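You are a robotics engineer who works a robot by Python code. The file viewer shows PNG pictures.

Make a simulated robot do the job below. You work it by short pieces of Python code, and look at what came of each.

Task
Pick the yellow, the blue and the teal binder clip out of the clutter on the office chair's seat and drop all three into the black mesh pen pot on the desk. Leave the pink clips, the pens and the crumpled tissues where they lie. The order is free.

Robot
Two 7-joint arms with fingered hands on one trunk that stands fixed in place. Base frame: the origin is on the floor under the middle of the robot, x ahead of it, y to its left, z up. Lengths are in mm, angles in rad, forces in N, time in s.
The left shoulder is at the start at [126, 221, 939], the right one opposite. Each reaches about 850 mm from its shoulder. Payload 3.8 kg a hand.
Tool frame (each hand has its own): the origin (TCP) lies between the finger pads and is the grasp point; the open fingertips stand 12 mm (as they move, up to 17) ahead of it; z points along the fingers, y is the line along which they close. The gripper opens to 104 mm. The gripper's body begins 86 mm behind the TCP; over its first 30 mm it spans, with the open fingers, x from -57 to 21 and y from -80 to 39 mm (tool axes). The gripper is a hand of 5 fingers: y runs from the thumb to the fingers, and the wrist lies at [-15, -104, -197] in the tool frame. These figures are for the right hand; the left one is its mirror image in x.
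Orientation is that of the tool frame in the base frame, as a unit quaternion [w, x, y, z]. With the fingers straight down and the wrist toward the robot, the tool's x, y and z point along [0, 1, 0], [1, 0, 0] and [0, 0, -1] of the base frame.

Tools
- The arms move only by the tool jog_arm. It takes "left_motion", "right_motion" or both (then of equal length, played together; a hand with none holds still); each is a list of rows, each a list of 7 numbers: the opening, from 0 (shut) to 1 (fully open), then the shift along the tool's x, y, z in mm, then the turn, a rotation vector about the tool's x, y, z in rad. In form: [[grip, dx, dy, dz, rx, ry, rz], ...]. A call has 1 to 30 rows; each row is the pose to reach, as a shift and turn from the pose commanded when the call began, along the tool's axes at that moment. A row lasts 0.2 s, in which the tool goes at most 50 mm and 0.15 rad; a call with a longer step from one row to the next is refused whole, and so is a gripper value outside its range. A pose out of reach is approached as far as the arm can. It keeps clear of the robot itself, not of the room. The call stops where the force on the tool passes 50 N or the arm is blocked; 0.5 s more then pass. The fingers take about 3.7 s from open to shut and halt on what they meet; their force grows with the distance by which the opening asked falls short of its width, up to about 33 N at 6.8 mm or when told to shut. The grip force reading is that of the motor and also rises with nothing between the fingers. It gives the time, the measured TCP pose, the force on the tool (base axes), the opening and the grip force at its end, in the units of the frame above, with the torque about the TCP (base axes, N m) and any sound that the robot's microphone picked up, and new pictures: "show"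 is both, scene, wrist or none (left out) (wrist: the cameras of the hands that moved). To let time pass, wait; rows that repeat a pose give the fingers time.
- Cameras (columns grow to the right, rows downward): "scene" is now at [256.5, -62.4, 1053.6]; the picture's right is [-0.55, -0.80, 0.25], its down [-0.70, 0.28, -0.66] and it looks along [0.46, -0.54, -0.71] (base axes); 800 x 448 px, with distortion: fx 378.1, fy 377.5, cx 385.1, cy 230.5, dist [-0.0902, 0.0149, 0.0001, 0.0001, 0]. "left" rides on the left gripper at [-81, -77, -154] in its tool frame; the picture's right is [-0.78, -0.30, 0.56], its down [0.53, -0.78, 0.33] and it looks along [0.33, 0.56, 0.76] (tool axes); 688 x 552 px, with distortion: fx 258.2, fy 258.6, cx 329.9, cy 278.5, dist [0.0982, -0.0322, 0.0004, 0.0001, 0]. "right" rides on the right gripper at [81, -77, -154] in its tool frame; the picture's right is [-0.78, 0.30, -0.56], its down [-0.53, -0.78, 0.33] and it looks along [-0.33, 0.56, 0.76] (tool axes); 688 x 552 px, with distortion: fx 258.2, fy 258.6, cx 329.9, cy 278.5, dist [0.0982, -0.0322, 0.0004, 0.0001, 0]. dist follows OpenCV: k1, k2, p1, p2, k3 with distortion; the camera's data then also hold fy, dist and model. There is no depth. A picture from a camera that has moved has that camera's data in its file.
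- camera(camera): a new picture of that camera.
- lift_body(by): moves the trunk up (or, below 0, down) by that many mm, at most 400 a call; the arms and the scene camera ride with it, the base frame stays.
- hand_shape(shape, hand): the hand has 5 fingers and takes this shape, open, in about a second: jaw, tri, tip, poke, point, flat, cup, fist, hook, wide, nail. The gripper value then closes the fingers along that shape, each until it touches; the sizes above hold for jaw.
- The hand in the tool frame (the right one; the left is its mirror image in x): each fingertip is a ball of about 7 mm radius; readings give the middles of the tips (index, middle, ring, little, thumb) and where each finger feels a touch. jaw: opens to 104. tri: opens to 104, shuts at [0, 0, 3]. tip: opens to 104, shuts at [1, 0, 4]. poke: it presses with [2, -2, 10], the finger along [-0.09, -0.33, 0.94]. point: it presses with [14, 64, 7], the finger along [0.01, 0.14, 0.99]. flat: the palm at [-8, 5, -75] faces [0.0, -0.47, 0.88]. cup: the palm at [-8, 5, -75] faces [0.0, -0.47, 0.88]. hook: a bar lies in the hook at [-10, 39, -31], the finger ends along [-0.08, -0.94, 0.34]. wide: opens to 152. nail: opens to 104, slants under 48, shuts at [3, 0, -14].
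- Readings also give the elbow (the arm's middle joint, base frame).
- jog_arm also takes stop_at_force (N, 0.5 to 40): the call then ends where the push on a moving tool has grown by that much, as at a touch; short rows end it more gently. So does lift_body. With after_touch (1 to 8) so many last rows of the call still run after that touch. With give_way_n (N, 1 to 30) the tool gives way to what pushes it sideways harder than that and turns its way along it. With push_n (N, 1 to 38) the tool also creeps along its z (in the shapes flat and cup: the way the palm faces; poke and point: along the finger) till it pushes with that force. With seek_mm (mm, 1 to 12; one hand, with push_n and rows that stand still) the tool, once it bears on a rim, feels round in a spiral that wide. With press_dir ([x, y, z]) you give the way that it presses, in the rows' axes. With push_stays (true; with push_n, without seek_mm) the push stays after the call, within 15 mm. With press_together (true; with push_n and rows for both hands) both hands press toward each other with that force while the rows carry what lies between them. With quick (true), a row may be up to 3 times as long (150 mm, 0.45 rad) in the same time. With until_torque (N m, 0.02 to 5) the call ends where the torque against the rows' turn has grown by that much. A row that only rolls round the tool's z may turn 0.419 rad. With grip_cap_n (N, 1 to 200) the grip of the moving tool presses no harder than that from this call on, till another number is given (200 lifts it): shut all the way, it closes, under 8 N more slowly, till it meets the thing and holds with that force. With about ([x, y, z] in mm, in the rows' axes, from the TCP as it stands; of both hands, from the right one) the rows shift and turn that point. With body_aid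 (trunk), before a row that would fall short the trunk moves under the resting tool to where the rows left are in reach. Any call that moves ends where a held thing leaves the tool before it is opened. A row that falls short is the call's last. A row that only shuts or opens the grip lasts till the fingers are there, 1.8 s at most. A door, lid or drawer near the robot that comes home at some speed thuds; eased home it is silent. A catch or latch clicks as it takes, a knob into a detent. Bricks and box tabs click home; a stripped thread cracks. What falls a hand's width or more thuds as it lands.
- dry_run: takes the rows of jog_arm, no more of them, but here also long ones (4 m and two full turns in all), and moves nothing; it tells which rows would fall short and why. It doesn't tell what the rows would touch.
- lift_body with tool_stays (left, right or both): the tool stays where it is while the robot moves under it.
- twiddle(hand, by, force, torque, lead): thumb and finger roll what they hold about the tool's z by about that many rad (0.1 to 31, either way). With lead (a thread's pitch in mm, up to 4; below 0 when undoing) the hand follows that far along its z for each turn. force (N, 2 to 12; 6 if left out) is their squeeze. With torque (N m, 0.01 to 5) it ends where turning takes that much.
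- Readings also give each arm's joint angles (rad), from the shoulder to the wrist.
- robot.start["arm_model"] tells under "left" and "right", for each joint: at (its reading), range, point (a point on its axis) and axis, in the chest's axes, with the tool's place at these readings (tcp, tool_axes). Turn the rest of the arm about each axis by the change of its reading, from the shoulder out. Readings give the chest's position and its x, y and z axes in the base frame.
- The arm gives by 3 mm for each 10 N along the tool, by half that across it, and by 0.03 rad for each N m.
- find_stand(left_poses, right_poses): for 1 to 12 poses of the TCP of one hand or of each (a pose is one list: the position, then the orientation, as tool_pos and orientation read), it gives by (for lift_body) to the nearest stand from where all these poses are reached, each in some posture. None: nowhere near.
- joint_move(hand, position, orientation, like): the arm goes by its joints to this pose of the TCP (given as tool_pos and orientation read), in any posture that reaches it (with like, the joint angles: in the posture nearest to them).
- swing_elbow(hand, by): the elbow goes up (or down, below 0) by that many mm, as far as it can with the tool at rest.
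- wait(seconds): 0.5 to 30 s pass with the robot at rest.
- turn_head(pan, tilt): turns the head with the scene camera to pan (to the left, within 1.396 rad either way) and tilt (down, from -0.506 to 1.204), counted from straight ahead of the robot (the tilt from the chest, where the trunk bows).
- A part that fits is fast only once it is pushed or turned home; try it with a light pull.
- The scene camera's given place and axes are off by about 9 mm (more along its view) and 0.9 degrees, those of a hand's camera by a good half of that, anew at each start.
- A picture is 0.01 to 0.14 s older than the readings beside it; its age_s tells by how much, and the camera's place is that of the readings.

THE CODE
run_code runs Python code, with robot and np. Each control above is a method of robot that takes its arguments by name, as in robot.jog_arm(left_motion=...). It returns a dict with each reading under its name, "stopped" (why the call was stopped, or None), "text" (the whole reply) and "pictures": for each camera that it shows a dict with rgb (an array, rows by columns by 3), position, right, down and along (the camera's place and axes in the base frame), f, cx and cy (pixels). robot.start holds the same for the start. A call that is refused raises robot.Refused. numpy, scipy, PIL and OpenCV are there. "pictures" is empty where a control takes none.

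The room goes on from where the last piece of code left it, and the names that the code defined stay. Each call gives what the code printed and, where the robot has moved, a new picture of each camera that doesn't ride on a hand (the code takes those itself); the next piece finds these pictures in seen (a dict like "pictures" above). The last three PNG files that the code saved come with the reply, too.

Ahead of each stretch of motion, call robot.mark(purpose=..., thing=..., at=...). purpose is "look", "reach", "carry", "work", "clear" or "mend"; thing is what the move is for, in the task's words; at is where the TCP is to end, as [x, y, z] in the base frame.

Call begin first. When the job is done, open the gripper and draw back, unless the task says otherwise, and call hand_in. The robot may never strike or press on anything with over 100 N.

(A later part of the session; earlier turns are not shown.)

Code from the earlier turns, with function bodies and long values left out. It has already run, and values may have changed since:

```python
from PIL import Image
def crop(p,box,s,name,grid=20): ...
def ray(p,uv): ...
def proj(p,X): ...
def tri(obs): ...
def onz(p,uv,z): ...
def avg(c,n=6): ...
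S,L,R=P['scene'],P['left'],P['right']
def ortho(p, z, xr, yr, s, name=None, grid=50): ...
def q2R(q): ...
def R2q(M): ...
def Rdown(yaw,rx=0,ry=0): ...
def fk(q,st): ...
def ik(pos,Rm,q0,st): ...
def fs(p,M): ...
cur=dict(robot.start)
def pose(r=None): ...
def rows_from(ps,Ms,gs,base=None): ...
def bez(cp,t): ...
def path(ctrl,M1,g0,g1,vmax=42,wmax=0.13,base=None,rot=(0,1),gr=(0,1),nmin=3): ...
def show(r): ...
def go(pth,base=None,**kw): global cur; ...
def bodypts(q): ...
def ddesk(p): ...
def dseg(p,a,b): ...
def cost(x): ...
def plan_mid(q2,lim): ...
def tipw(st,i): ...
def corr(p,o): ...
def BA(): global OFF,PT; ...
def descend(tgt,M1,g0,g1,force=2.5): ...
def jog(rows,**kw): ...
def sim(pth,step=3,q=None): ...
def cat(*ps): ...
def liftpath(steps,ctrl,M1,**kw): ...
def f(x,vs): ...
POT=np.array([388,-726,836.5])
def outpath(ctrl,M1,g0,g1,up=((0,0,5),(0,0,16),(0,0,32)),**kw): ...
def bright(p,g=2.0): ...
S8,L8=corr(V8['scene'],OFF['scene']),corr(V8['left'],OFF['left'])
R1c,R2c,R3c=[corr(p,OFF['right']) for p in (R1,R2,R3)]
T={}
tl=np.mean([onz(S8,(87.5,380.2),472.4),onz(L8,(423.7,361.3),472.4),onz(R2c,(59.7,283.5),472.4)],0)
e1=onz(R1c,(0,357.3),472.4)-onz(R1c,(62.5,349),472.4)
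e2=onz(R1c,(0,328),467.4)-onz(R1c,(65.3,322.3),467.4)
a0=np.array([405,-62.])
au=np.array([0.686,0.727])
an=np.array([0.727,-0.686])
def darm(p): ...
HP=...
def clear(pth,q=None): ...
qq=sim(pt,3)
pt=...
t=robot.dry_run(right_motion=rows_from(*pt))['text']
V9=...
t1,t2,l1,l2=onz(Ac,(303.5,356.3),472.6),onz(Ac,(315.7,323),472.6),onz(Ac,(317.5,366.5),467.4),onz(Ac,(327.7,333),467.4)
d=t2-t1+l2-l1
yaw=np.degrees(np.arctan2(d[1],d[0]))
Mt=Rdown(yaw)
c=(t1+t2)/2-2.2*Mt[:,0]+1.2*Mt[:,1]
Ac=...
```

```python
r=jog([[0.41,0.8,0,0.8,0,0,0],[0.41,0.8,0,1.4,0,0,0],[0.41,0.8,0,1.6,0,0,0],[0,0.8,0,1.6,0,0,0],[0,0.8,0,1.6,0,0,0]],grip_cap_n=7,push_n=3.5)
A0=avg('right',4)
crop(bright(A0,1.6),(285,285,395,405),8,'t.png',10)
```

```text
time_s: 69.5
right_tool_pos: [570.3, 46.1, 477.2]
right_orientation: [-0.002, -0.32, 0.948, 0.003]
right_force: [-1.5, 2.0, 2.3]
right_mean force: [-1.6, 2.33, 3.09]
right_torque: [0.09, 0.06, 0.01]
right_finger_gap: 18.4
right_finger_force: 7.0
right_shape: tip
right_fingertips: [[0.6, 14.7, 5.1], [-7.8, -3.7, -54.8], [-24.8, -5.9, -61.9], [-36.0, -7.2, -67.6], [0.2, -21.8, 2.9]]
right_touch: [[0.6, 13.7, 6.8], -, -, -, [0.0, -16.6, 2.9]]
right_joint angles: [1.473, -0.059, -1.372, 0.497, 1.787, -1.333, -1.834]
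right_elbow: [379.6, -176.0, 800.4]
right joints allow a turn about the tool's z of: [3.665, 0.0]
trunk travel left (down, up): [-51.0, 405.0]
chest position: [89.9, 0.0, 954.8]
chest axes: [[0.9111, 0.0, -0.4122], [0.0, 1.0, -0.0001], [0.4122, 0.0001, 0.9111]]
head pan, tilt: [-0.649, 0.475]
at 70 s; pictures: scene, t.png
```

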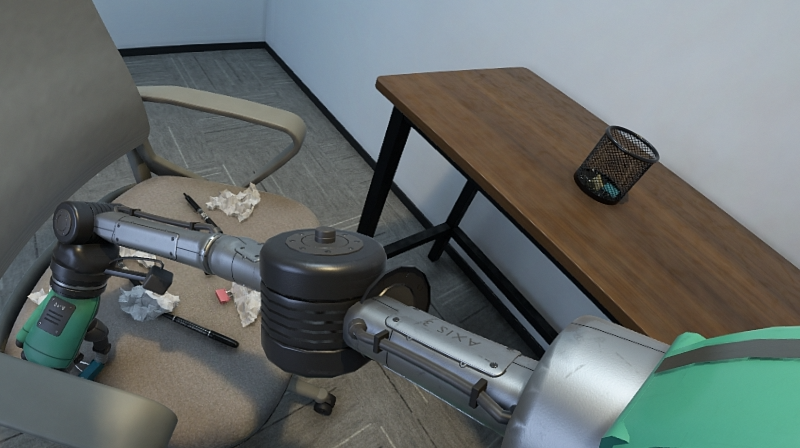

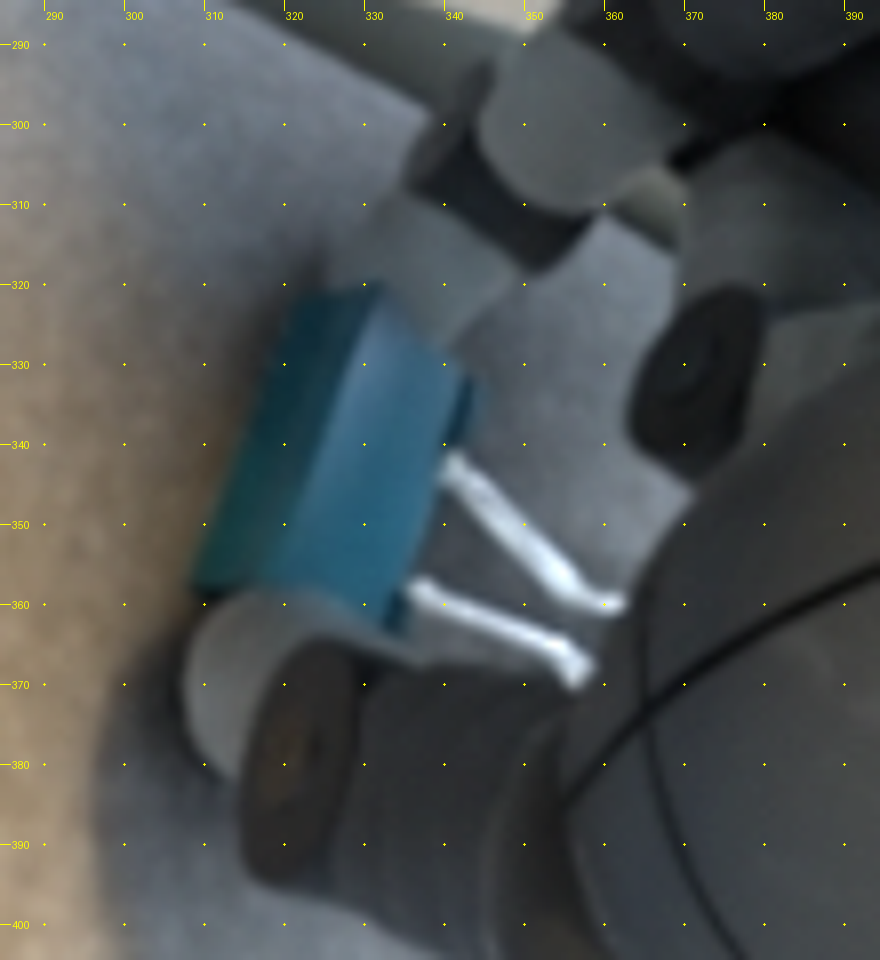

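```python
robot.mark(purpose='carry',thing='teal binder clip',at=[388,-711,845])
r=jog([[0,0,-a,-d,0,0,0] for a,d in ((0,2),(0,6),(2,13),(5,21),(9,28))])
A1=avg('right',4)
ims=[crop(bright(a,1.6),(285,285,395,405),7,'t.png',10) for a in (A0,A1)]
o=Image.new('RGB',(770*2,840));[o.paste(im,(770*i,0)) for i,im in enumerate(ims)];o.save('t.png')
for yw in (0,15,30):
    Mp=Rdown(yw);drop=POT+15*Mp[:,0]+2.5*Mp[:,1]+[0,0,9]
    pt=path([(630,-20,570),(660,-70,660),(640,-280,880),(480,-630,930),drop+[0,0,32]],Mp,0,0,vmax=45,wmax=0.13,rot=(0.12,0.95));print(len(pt[0]));qq=sim(pt,7);clear(pt)
    print(robot.dry_run(right_motion=rows_from(*pt)[:30])['text'])
```

```text
time_s: 71.0
right_tool_pos: [577.3, 35.7, 504.1]
right_orientation: [-0.002, -0.319, 0.948, 0.0]
right_force: [-1.5, 0.6, -0.1]
right_torque: [-0.02, -0.01, 0.03]
right_finger_gap: 18.4
right_finger_force: 6.6
right_shape: tip
right_fingertips: [[0.6, 14.7, 5.1], [-7.8, -2.2, -58.4], [-24.5, -5.1, -64.6], [-36.8, -5.2, -69.7], [0.8, -22.7, 3.0]]
right_touch: [[0.0, 11.0, 4.3], -, -, -, [-0.3, -16.8, 2.9]]
right_joint angles: [1.497, 0.035, -1.358, 0.66, 1.775, -1.36, -1.749]
right_elbow: [384.5, -202.6, 803.9]
right joints allow a turn about the tool's z of: [3.84, -0.175]
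trunk travel left (down, up): [-51.0, 405.0]
chest position: [90.2, -0.2, 954.8]
chest axes: [[0.9109, 0.0001, -0.4125], [0.0, 1.0, 0.0002], [0.4125, -0.0002, 0.9109]]
head pan, tilt: [-0.649, 0.475]
28
0 [579.  34. 506.] [ 1.5   0.03 -1.36  0.66  1.78 -1.37 -1.75] 0.0 [[387.0, -202.0, 805.0], [655.0, -40.0, 703.0]] desk el/fore/tcp 327 401 556
7 [627. -91. 649.] [ 1.66  0.46 -1.24  1.05  1.86 -1.5  -1.47] 0.0 [[388.0, -325.0, 857.0], [684.0, -180.0, 846.0]] desk el/fore/tcp 231 294 431
14 [ 578. -346.  821.] [ 1.74  1.29 -1.03  1.57  1.97 -1.42 -0.82] 0.0 [[233.0, -494.0, 926.0], [545.0, -446.0, 1018.0]] desk el/fore/tcp 193 243 196
21 [ 457. -620.  893.] [ 1.79  1.78 -0.97  1.37  1.9  -1.44 -0.59] 0.0 [[94.0, -512.0, 962.0], [359.0, -659.0, 1091.0]] desk el/fore/tcp 228 292 158
27 [ 390. -711.  878.] [ 1.79  1.88 -1.03  1.19  1.9  -1.4  -0.65] 0.0 [[65.0, -507.0, 966.0], [286.0, -726.0, 1075.0]] desk el/fore/tcp 232 286 142
[(506, 26, 125), (513, 28, 131), (524, 36, 142), (540, 46, 158), (561, 59, 179), (587, 81, 203), (618, 105, 233), (649, 131, 267), (679, 162, 300), (707, 194, 333), (734, 227, 365), (758, 258, 395), (781, 287, 425), (802, 317, 451), (821, 349, 474), (838, 382, 494), (853, 417, 511), (866, 452, 526), (876, 489, 538), (885, 526, 548), (891, 563, 556), (893, 596, 562), (893, 622, 567), (890, 635, 570), (886, 645, 573), (882, 651, 574), (879, 655, 575), (878, 656, 575)]
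every row is in reach
right fingertips at the last pose, as now bent (base frame): [[406.0, -711.0, 870.0], [389.0, -719.0, 934.0], [386.0, -736.0, 940.0], [386.0, -748.0, 945.0], [368.0, -711.0, 872.0]]
28
0 [579.  34. 506.] [ 1.5   0.03 -1.36  0.66  1.78 -1.37 -1.75] 0.0 [[387.0, -203.0, 805.0], [655.0, -40.0, 703.0]] desk el/fore/tcp 327 401 556
7 [627. -91. 650.] [ 1.66  0.45 -1.24  1.03  1.87 -1.52 -1.49] 0.0 [[390.0, -322.0, 858.0], [686.0, -179.0, 847.0]] desk el/fore/tcp 235 296 431
14 [ 577. -347.  821.] [ 1.75  1.24 -1.03  1.5   2.01 -1.51 -0.95] 0.0 [[245.0, -489.0, 925.0], [558.0, -450.0, 1018.0]] desk el/fore/tcp 192 242 195
21 [ 455. -621.  893.] [ 1.82  1.69 -0.95  1.23  1.95 -1.59 -0.84] 0.0 [[118.0, -514.0, 958.0], [368.0, -681.0, 1091.0]] desk el/fore/tcp 223 289 158
27 [ 387. -711.  878.] [ 1.81  1.77 -0.97  1.    1.92 -1.59 -0.95] 0.0 [[95.0, -512.0, 961.0], [290.0, -752.0, 1075.0]] desk el/fore/tcp 226 283 142
[(506, 26, 125), (513, 28, 131), (524, 36, 142), (540, 46, 158), (561, 59, 179), (587, 81, 202), (618, 105, 232), (650, 131, 265), (680, 161, 298), (708, 193, 331), (734, 225, 362), (759, 257, 391), (781, 286, 418), (802, 315, 443), (821, 346, 465), (838, 379, 485), (853, 413, 502), (866, 449, 516), (877, 485, 527), (885, 521, 537), (891, 557, 545), (893, 590, 550), (893, 618, 554), (890, 639, 557), (886, 654, 559), (882, 663, 560), (879, 668, 561), (878, 669, 561)]
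every row is in reach
right fingertips at the last pose, as now bent (base frame): [[402.0, -707.0, 870.0], [387.0, -719.0, 934.0], [389.0, -736.0, 940.0], [392.0, -748.0, 945.0], [365.0, -717.0, 872.0]]
29
0 [579.  34. 506.] [ 1.5   0.03 -1.36  0.66  1.78 -1.37 -1.75] 0.0 [[387.0, -202.0, 805.0], [655.0, -40.0, 703.0]] desk el/fore/tcp 327 401 556
7 [627. -82. 641.] [ 1.66  0.4  -1.25  0.98  1.86 -1.53 -1.55] 0.0 [[394.0, -310.0, 856.0], [690.0, -167.0, 839.0]] desk el/fore/tcp 244 305 440
14 [ 583. -328.  812.] [ 1.76  1.15 -1.05  1.43  2.02 -1.59 -1.09] 0.0 [[269.0, -477.0, 919.0], [583.0, -433.0, 1009.0]] desk el/fore/tcp 190 239 209
21 [ 468. -595.  892.] [ 1.86  1.57 -0.94  1.13  1.96 -1.75 -1.05] 0.0 [[153.0, -513.0, 953.0], [403.0, -678.0, 1089.0]] desk el/fore/tcp 218 286 157
28 [ 383. -712.  878.] [ 1.91  1.6  -0.87  0.76  1.77 -1.83 -1.24] 0.0 [[141.0, -514.0, 956.0], [300.0, -777.0, 1075.0]] desk el/fore/tcp 222 281 142
[(506, 26, 124), (512, 27, 131), (522, 35, 141), (537, 46, 156), (557, 56, 175), (582, 76, 196), (611, 99, 223), (641, 123, 254), (671, 151, 285), (699, 181, 316), (725, 212, 346), (749, 243, 373), (772, 271, 399), (793, 299, 423), (812, 328, 445), (829, 359, 465), (845, 391, 482), (859, 424, 496), (870, 458, 508), (880, 493, 518), (887, 527, 526), (892, 561, 531), (893, 592, 534), (892, 616, 536), (890, 635, 537), (886, 649, 538), (882, 658, 539), (879, 662, 539), (878, 663, 539)]
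every row is in reach
right fingertips at the last pose, as now bent (base frame): [[396.0, -704.0, 870.0], [386.0, -720.0, 934.0], [391.0, -736.0, 940.0], [397.0, -746.0, 945.0], [364.0, -723.0, 872.0]]
at 71 s; pictures: scene, t.png
```

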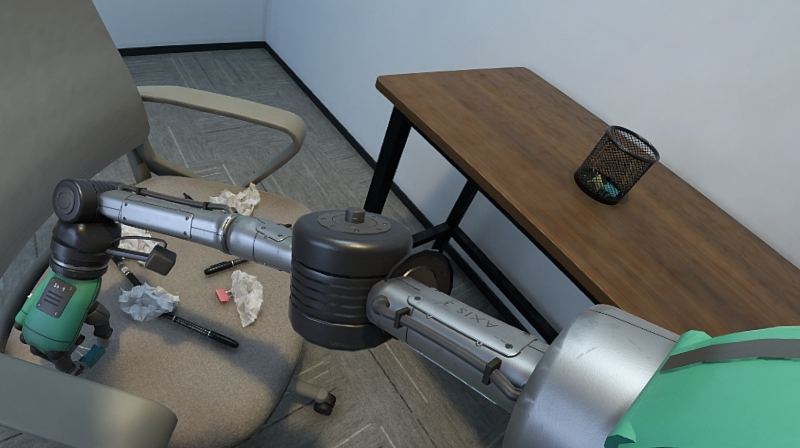

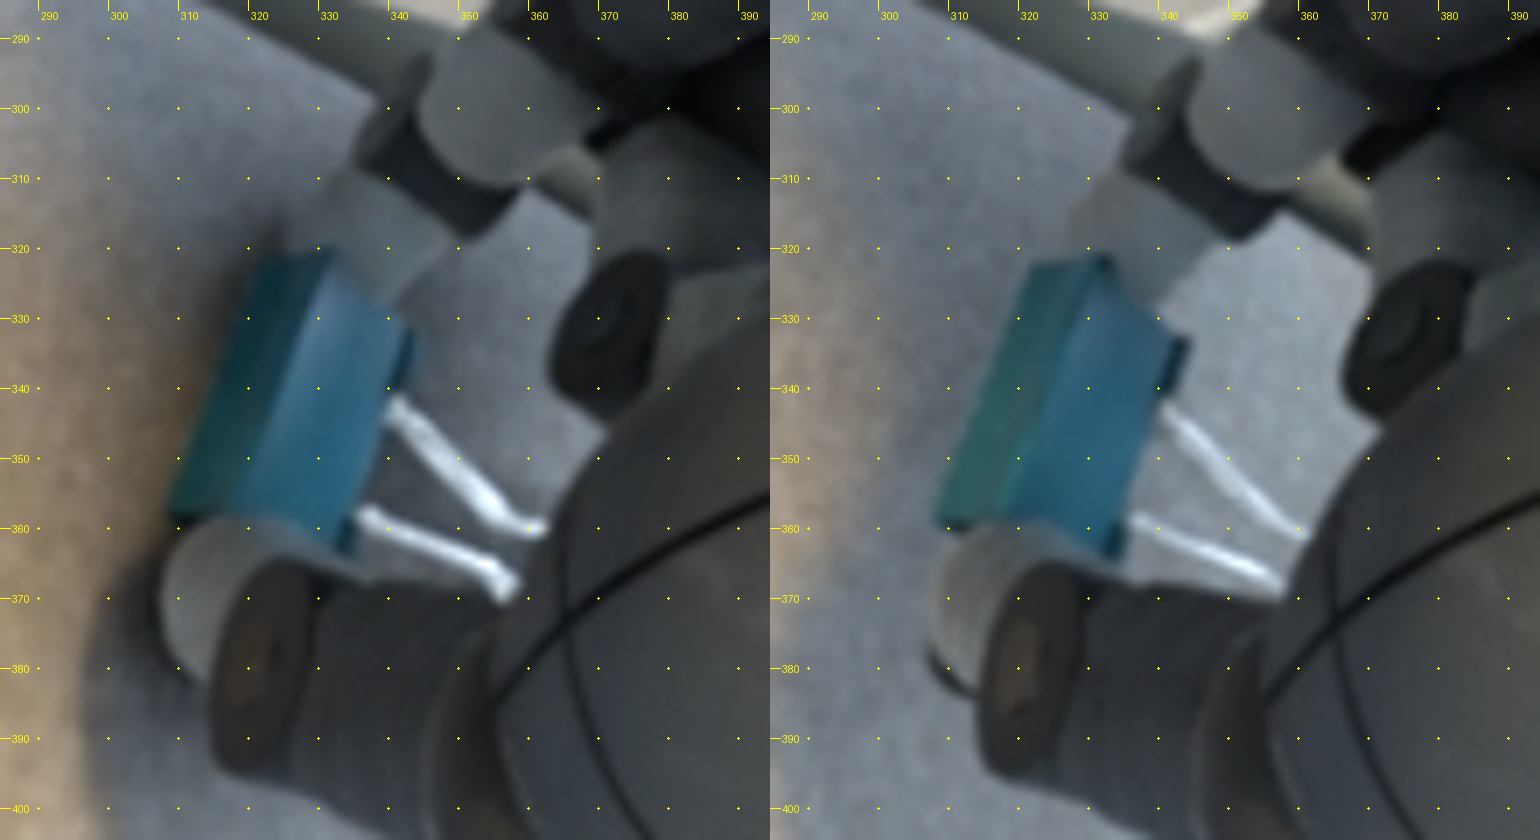

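```python
Mp=Rdown(10);drop=POT+15*Mp[:,0]+1.0*Mp[:,1]+[0,0,11]
pt=path([(630,-20,570),(660,-70,660),(640,-280,880),(480,-630,930),drop+[0,0,30]],Mp,0,0,vmax=45,wmax=0.13,rot=(0.12,0.95))
robot.mark(purpose='carry',thing='teal binder clip',at=drop.tolist())
r=go(pt)
if not r['stopped']:
    r=go(path([drop],Mp,0,0,vmax=14))
V10={c:avg(c,4) for c in ['scene','right']}
print(drop)
crop(V10['right'],(200,240,460,480),4,'a.png',20)
crop(V10['scene'],(560,60,720,220),6,'b.png',20)
```

```text
time_s: 77.0
right_tool_pos: [388.0, -710.6, 875.5]
right_orientation: [-0.001, 0.641, 0.768, 0.002]
right_force: [-0.5, -0.5, -0.1]
right_torque: [0.01, -0.03, -0.01]
right_finger_gap: 17.6
right_finger_force: 6.7
right_shape: tip
right_fingertips: [[0.6, 14.7, 5.1], [-7.8, -2.2, -58.4], [-25.7, -3.7, -66.1], [-36.8, -5.2, -69.7], [0.8, -22.7, 3.0]]
right_touch: [[-0.3, 11.5, 3.6], -, -, -, [0.1, -17.1, 3.2]]
right_joint angles: [1.77, 1.822, -0.984, 1.068, 1.951, -1.51, -0.86]
right_elbow: [82.5, -509.0, 965.4]
right joints allow a turn about the tool's z of: [2.269, -0.524]
trunk travel left (down, up): [-51.0, 405.0]
chest position: [90.1, -0.2, 954.7]
chest axes: [[0.911, 0.0001, -0.4125], [0.0, 1.0, 0.0001], [0.4125, -0.0001, 0.911]]
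head pan, tilt: [-0.649, 0.475]
time_s: 78.0
right_tool_pos: [386.5, -710.8, 847.2]
right_orientation: [0.004, 0.644, 0.765, -0.002]
right_force: [-0.6, 0.3, -0.1]
right_torque: [-0.01, -0.02, 0.03]
right_finger_gap: 16.8
right_finger_force: 7.1
right_shape: tip
right_fingertips: [[0.6, 14.7, 5.1], [-7.8, -2.2, -58.4], [-25.7, -3.7, -66.1], [-36.8, -5.2, -69.7], [0.8, -22.7, 3.0]]
right_touch: [[0.3, 10.7, 3.3], -, -, -, [0.1, -17.1, 2.9]]
right_joint angles: [1.773, 1.871, -1.114, 1.129, 2.023, -1.401, -0.887]
right_elbow: [69.3, -505.6, 965.2]
right joints allow a turn about the tool's z of: [2.443, -0.524]
trunk travel left (down, up): [-51.0, 405.0]
chest position: [90.2, -0.3, 954.7]
chest axes: [[0.9109, 0.0001, -0.4126], [0.0, 1.0, 0.0002], [0.4126, -0.0002, 0.9109]]
head pan, tilt: [-0.649, 0.475]
[ 386.38008509 -711.05423553  847.5       ]
at 78 s; pictures: scene, a.png, b.png
```

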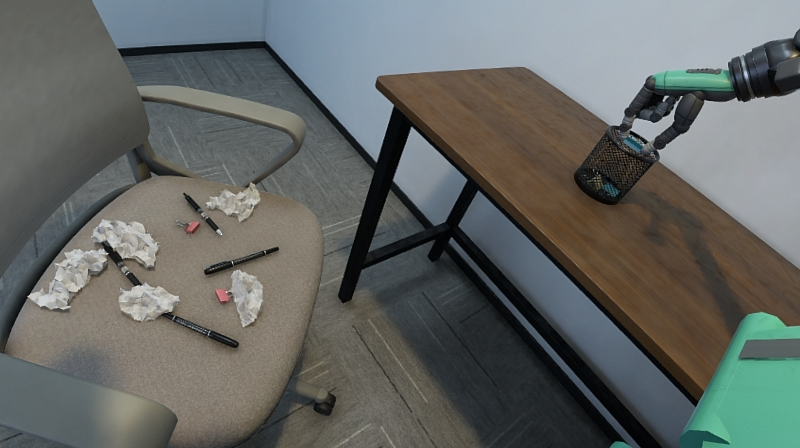

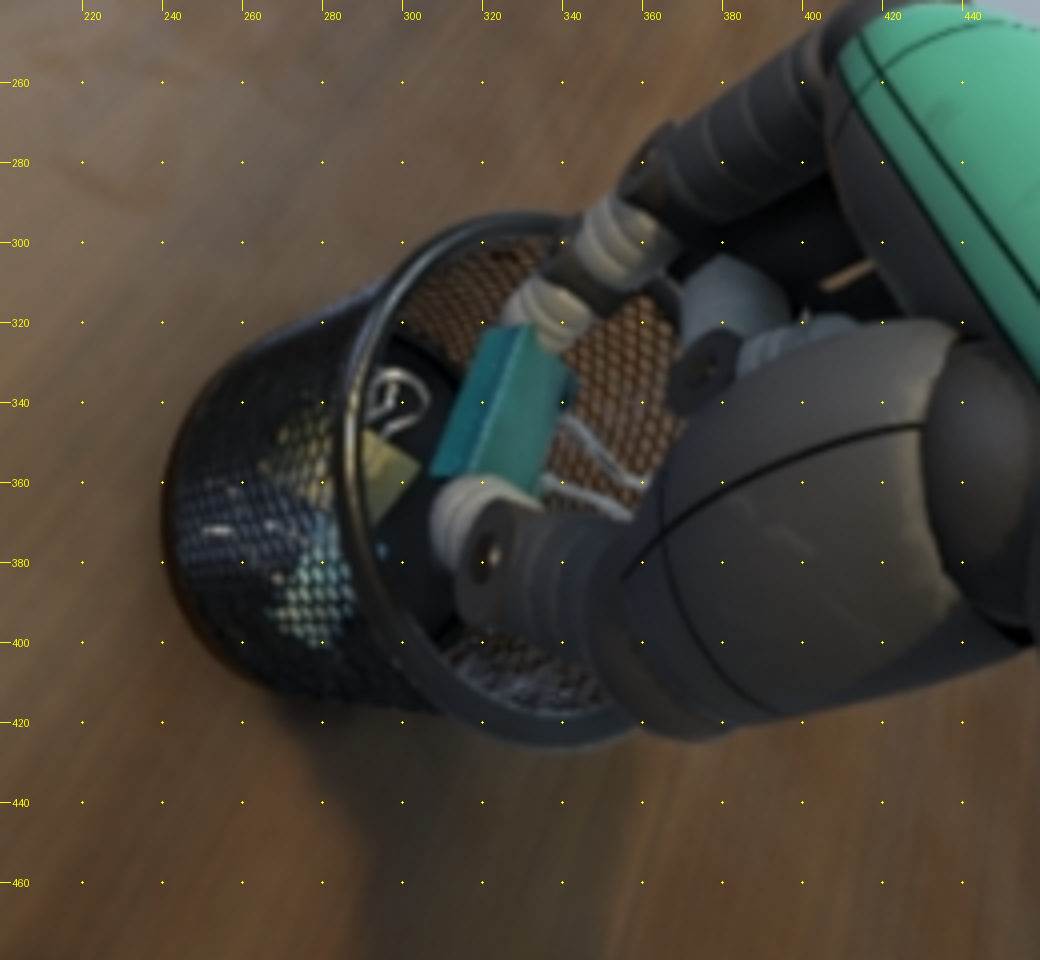

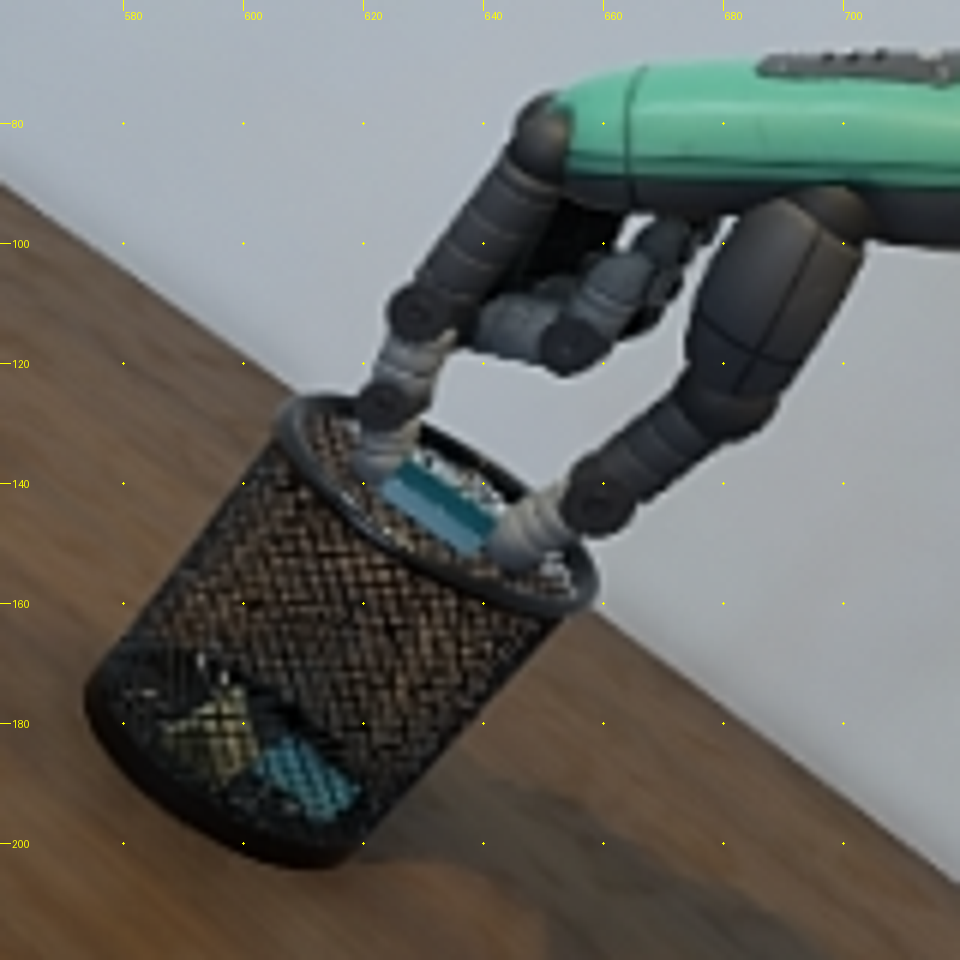

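```python
robot.mark(purpose='clear',thing='teal binder clip',at=[395,-630,970])
r=jog([[0.36,0,0,0,0,0,0]])
A=avg('right',4);crop(bright(A,1.4),(200,260,420,460),4,'a.png',0)
if 'right_touch' not in r['text']:
    p0,M0=pose()
    pt=path([p0+[0,0,90],(395,-630,970)],M0,0.36,1,vmax=18,gr=(0.25,0.8))
    r=go(pt)
F={c:avg(c,4) for c in ['scene','right','left']}
ims=[crop(bright(F['scene'],1.4),(560,105,680,225),6,'t.png',0),crop(bright(F['right'],1.4),(230,270,410,450),4,'t.png',0)]
o=Image.new('RGB',(1440,720));[o.paste(im,(720*i,0)) for i,im in enumerate(ims)];o.save('t.png')
ims=[ortho(corr(p,OFF['left']),468,(400,960),(-400,180),1.5,None,100) for p in (L,F['left'])]
o=Image.new('RGB',(ims[0].width*2,ims[0].height));[o.paste(im,(im.width*i,0)) for i,im in enumerate(ims)];o.save('b.png')
```

```text
time_s: 79.5
right_tool_pos: [386.0, -710.3, 846.7]
right_orientation: [0.004, 0.644, 0.765, -0.002]
right_force: [-0.5, 0.5, 0.5]
right_mean force: [0.17, -0.03, 0.02]
right_torque: [0.01, -0.01, 0.0]
right_finger_gap: 38.0
right_finger_force: 0.0
right_shape: tip
right_fingertips: [[-0.4, 26.3, 4.2], [-8.9, -3.8, -48.4], [-25.2, -6.8, -57.9], [-37.1, -7.1, -63.0], [0.2, -26.7, 3.1]]
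right_joint angles: [1.775, 1.874, -1.117, 1.134, 2.025, -1.398, -0.885]
right_elbow: [68.3, -508.9, 962.5]
right joints allow a turn about the tool's z of: [2.443, -0.524]
trunk travel left (down, up): [-51.0, 405.0]
chest position: [90.1, -0.3, 954.7]
chest axes: [[0.9109, 0.0001, -0.4125], [0.0, 1.0, 0.0002], [0.4125, -0.0002, 0.9109]]
head pan, tilt: [-0.649, 0.475]
time_s: 82.3
right_tool_pos: [394.5, -631.9, 970.8]
right_orientation: [0.004, 0.645, 0.764, -0.003]
right_force: [-0.2, -0.2, 0.5]
right_torque: [-0.04, -0.01, -0.01]
right_finger_gap: 98.7
right_finger_force: 0.1
right_shape: tip
right_fingertips: [[-0.1, 57.7, 2.1], [-8.2, -3.5, -47.4], [-25.2, -6.7, -54.5], [-35.9, -8.1, -61.9], [0.4, -59.9, 2.0]]
right_joint angles: [1.808, 1.813, -0.719, 1.328, 1.824, -1.686, -0.531]
right_elbow: [81.5, -507.2, 972.2]
right joints allow a turn about the tool's z of: [3.142, -0.349]
trunk travel left (down, up): [-51.0, 405.0]
chest position: [90.0, -0.3, 955.0]
chest axes: [[0.9111, 0.0001, -0.4122], [0.0, 1.0, 0.0002], [0.4122, -0.0001, 0.9111]]
head pan, tilt: [-0.649, 0.475]
at 82 s; pictures: scene, a.png, t.png, b.png
```

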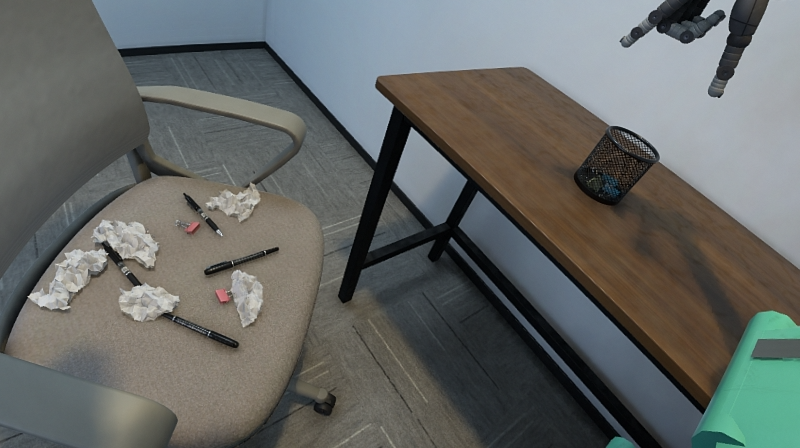

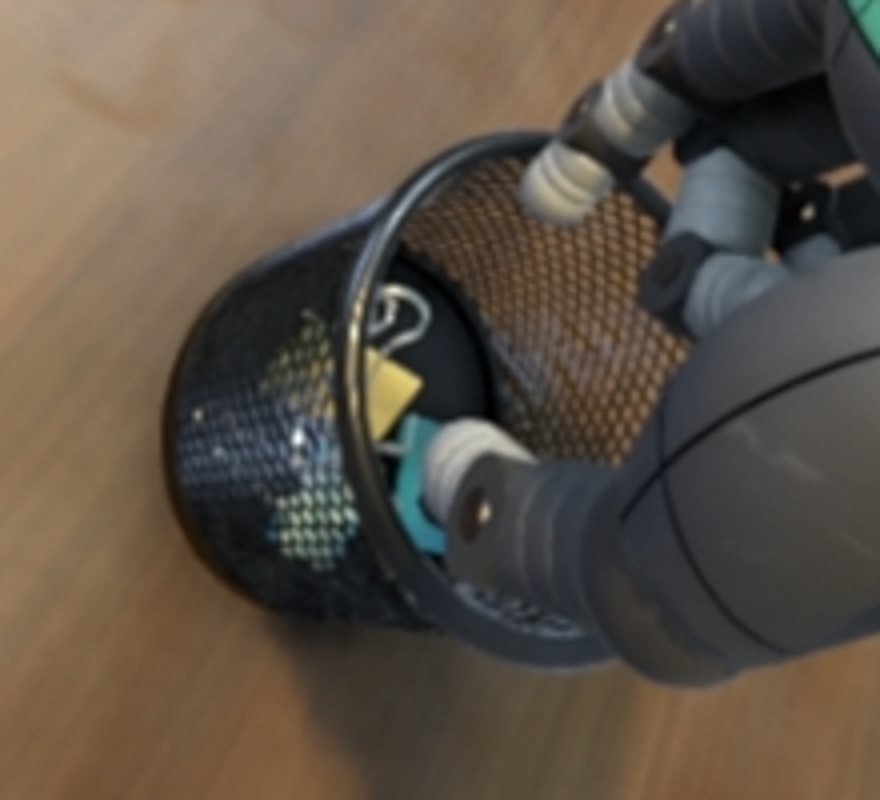

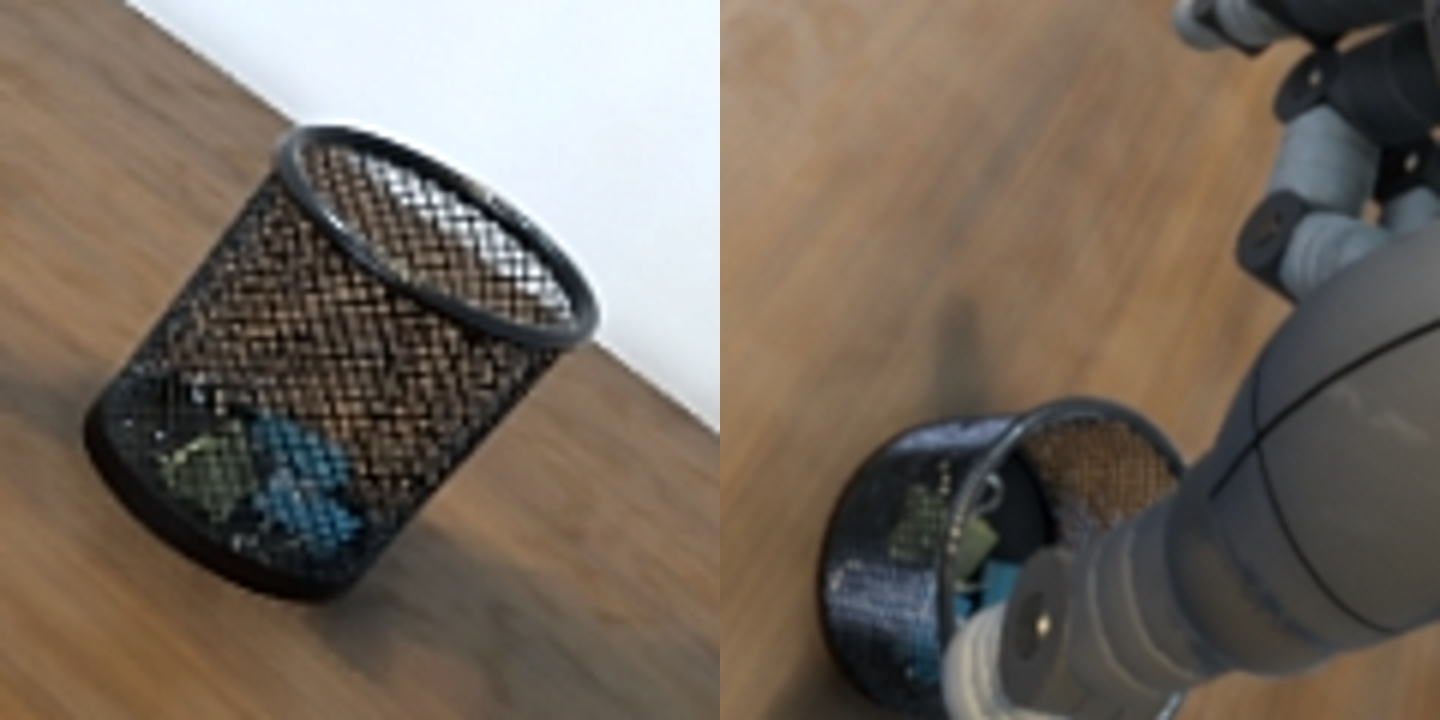

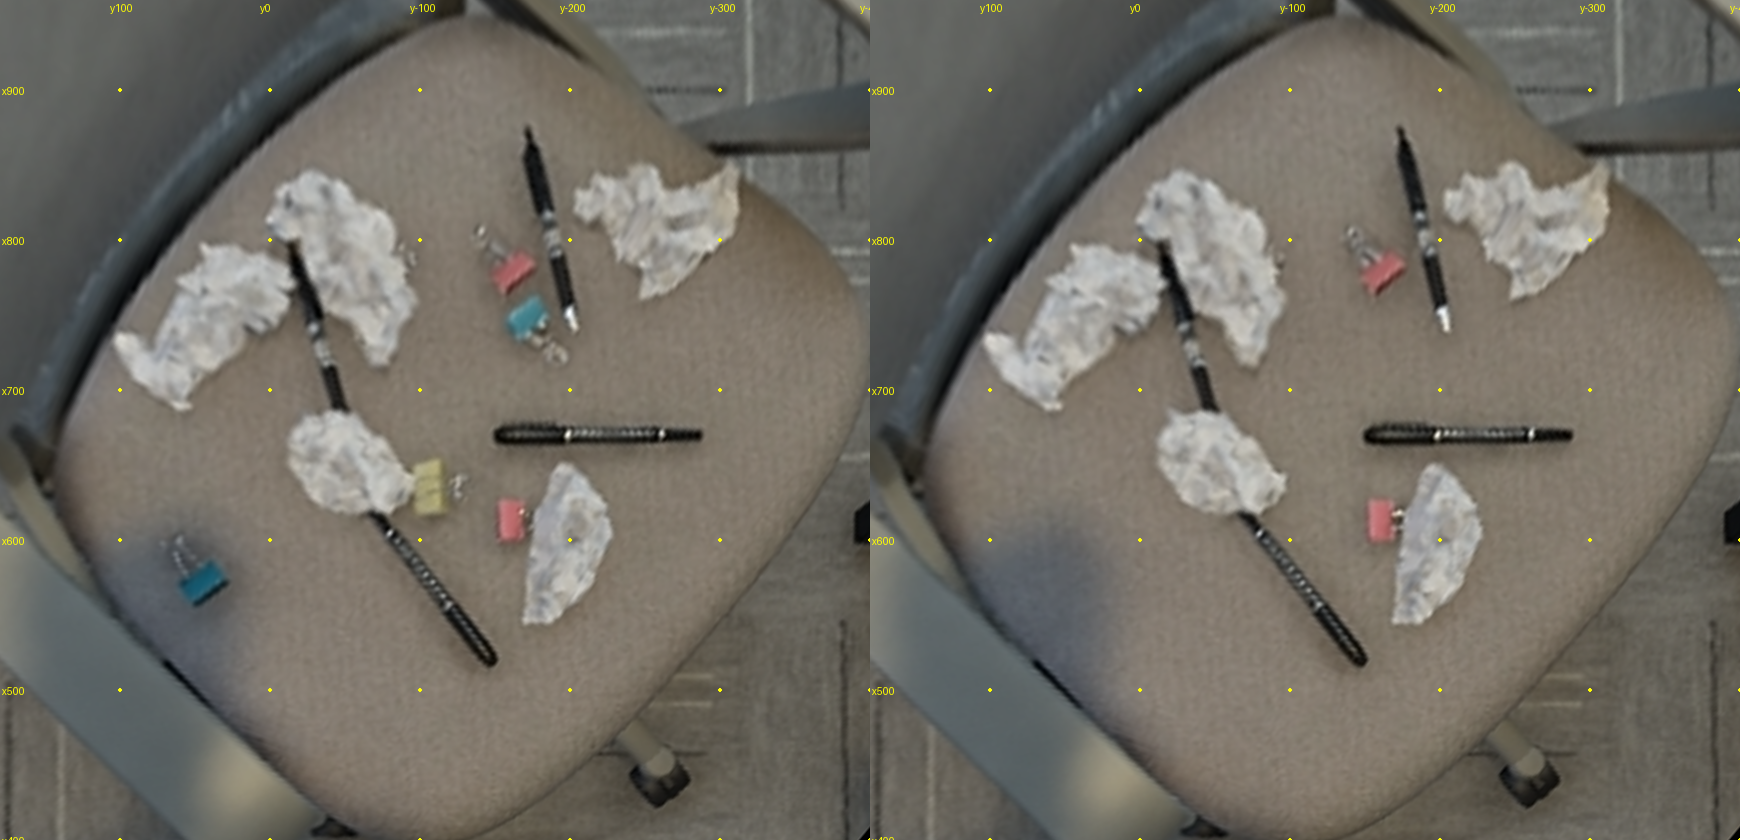

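Request:
hand_in()

```text
Handed in.
```

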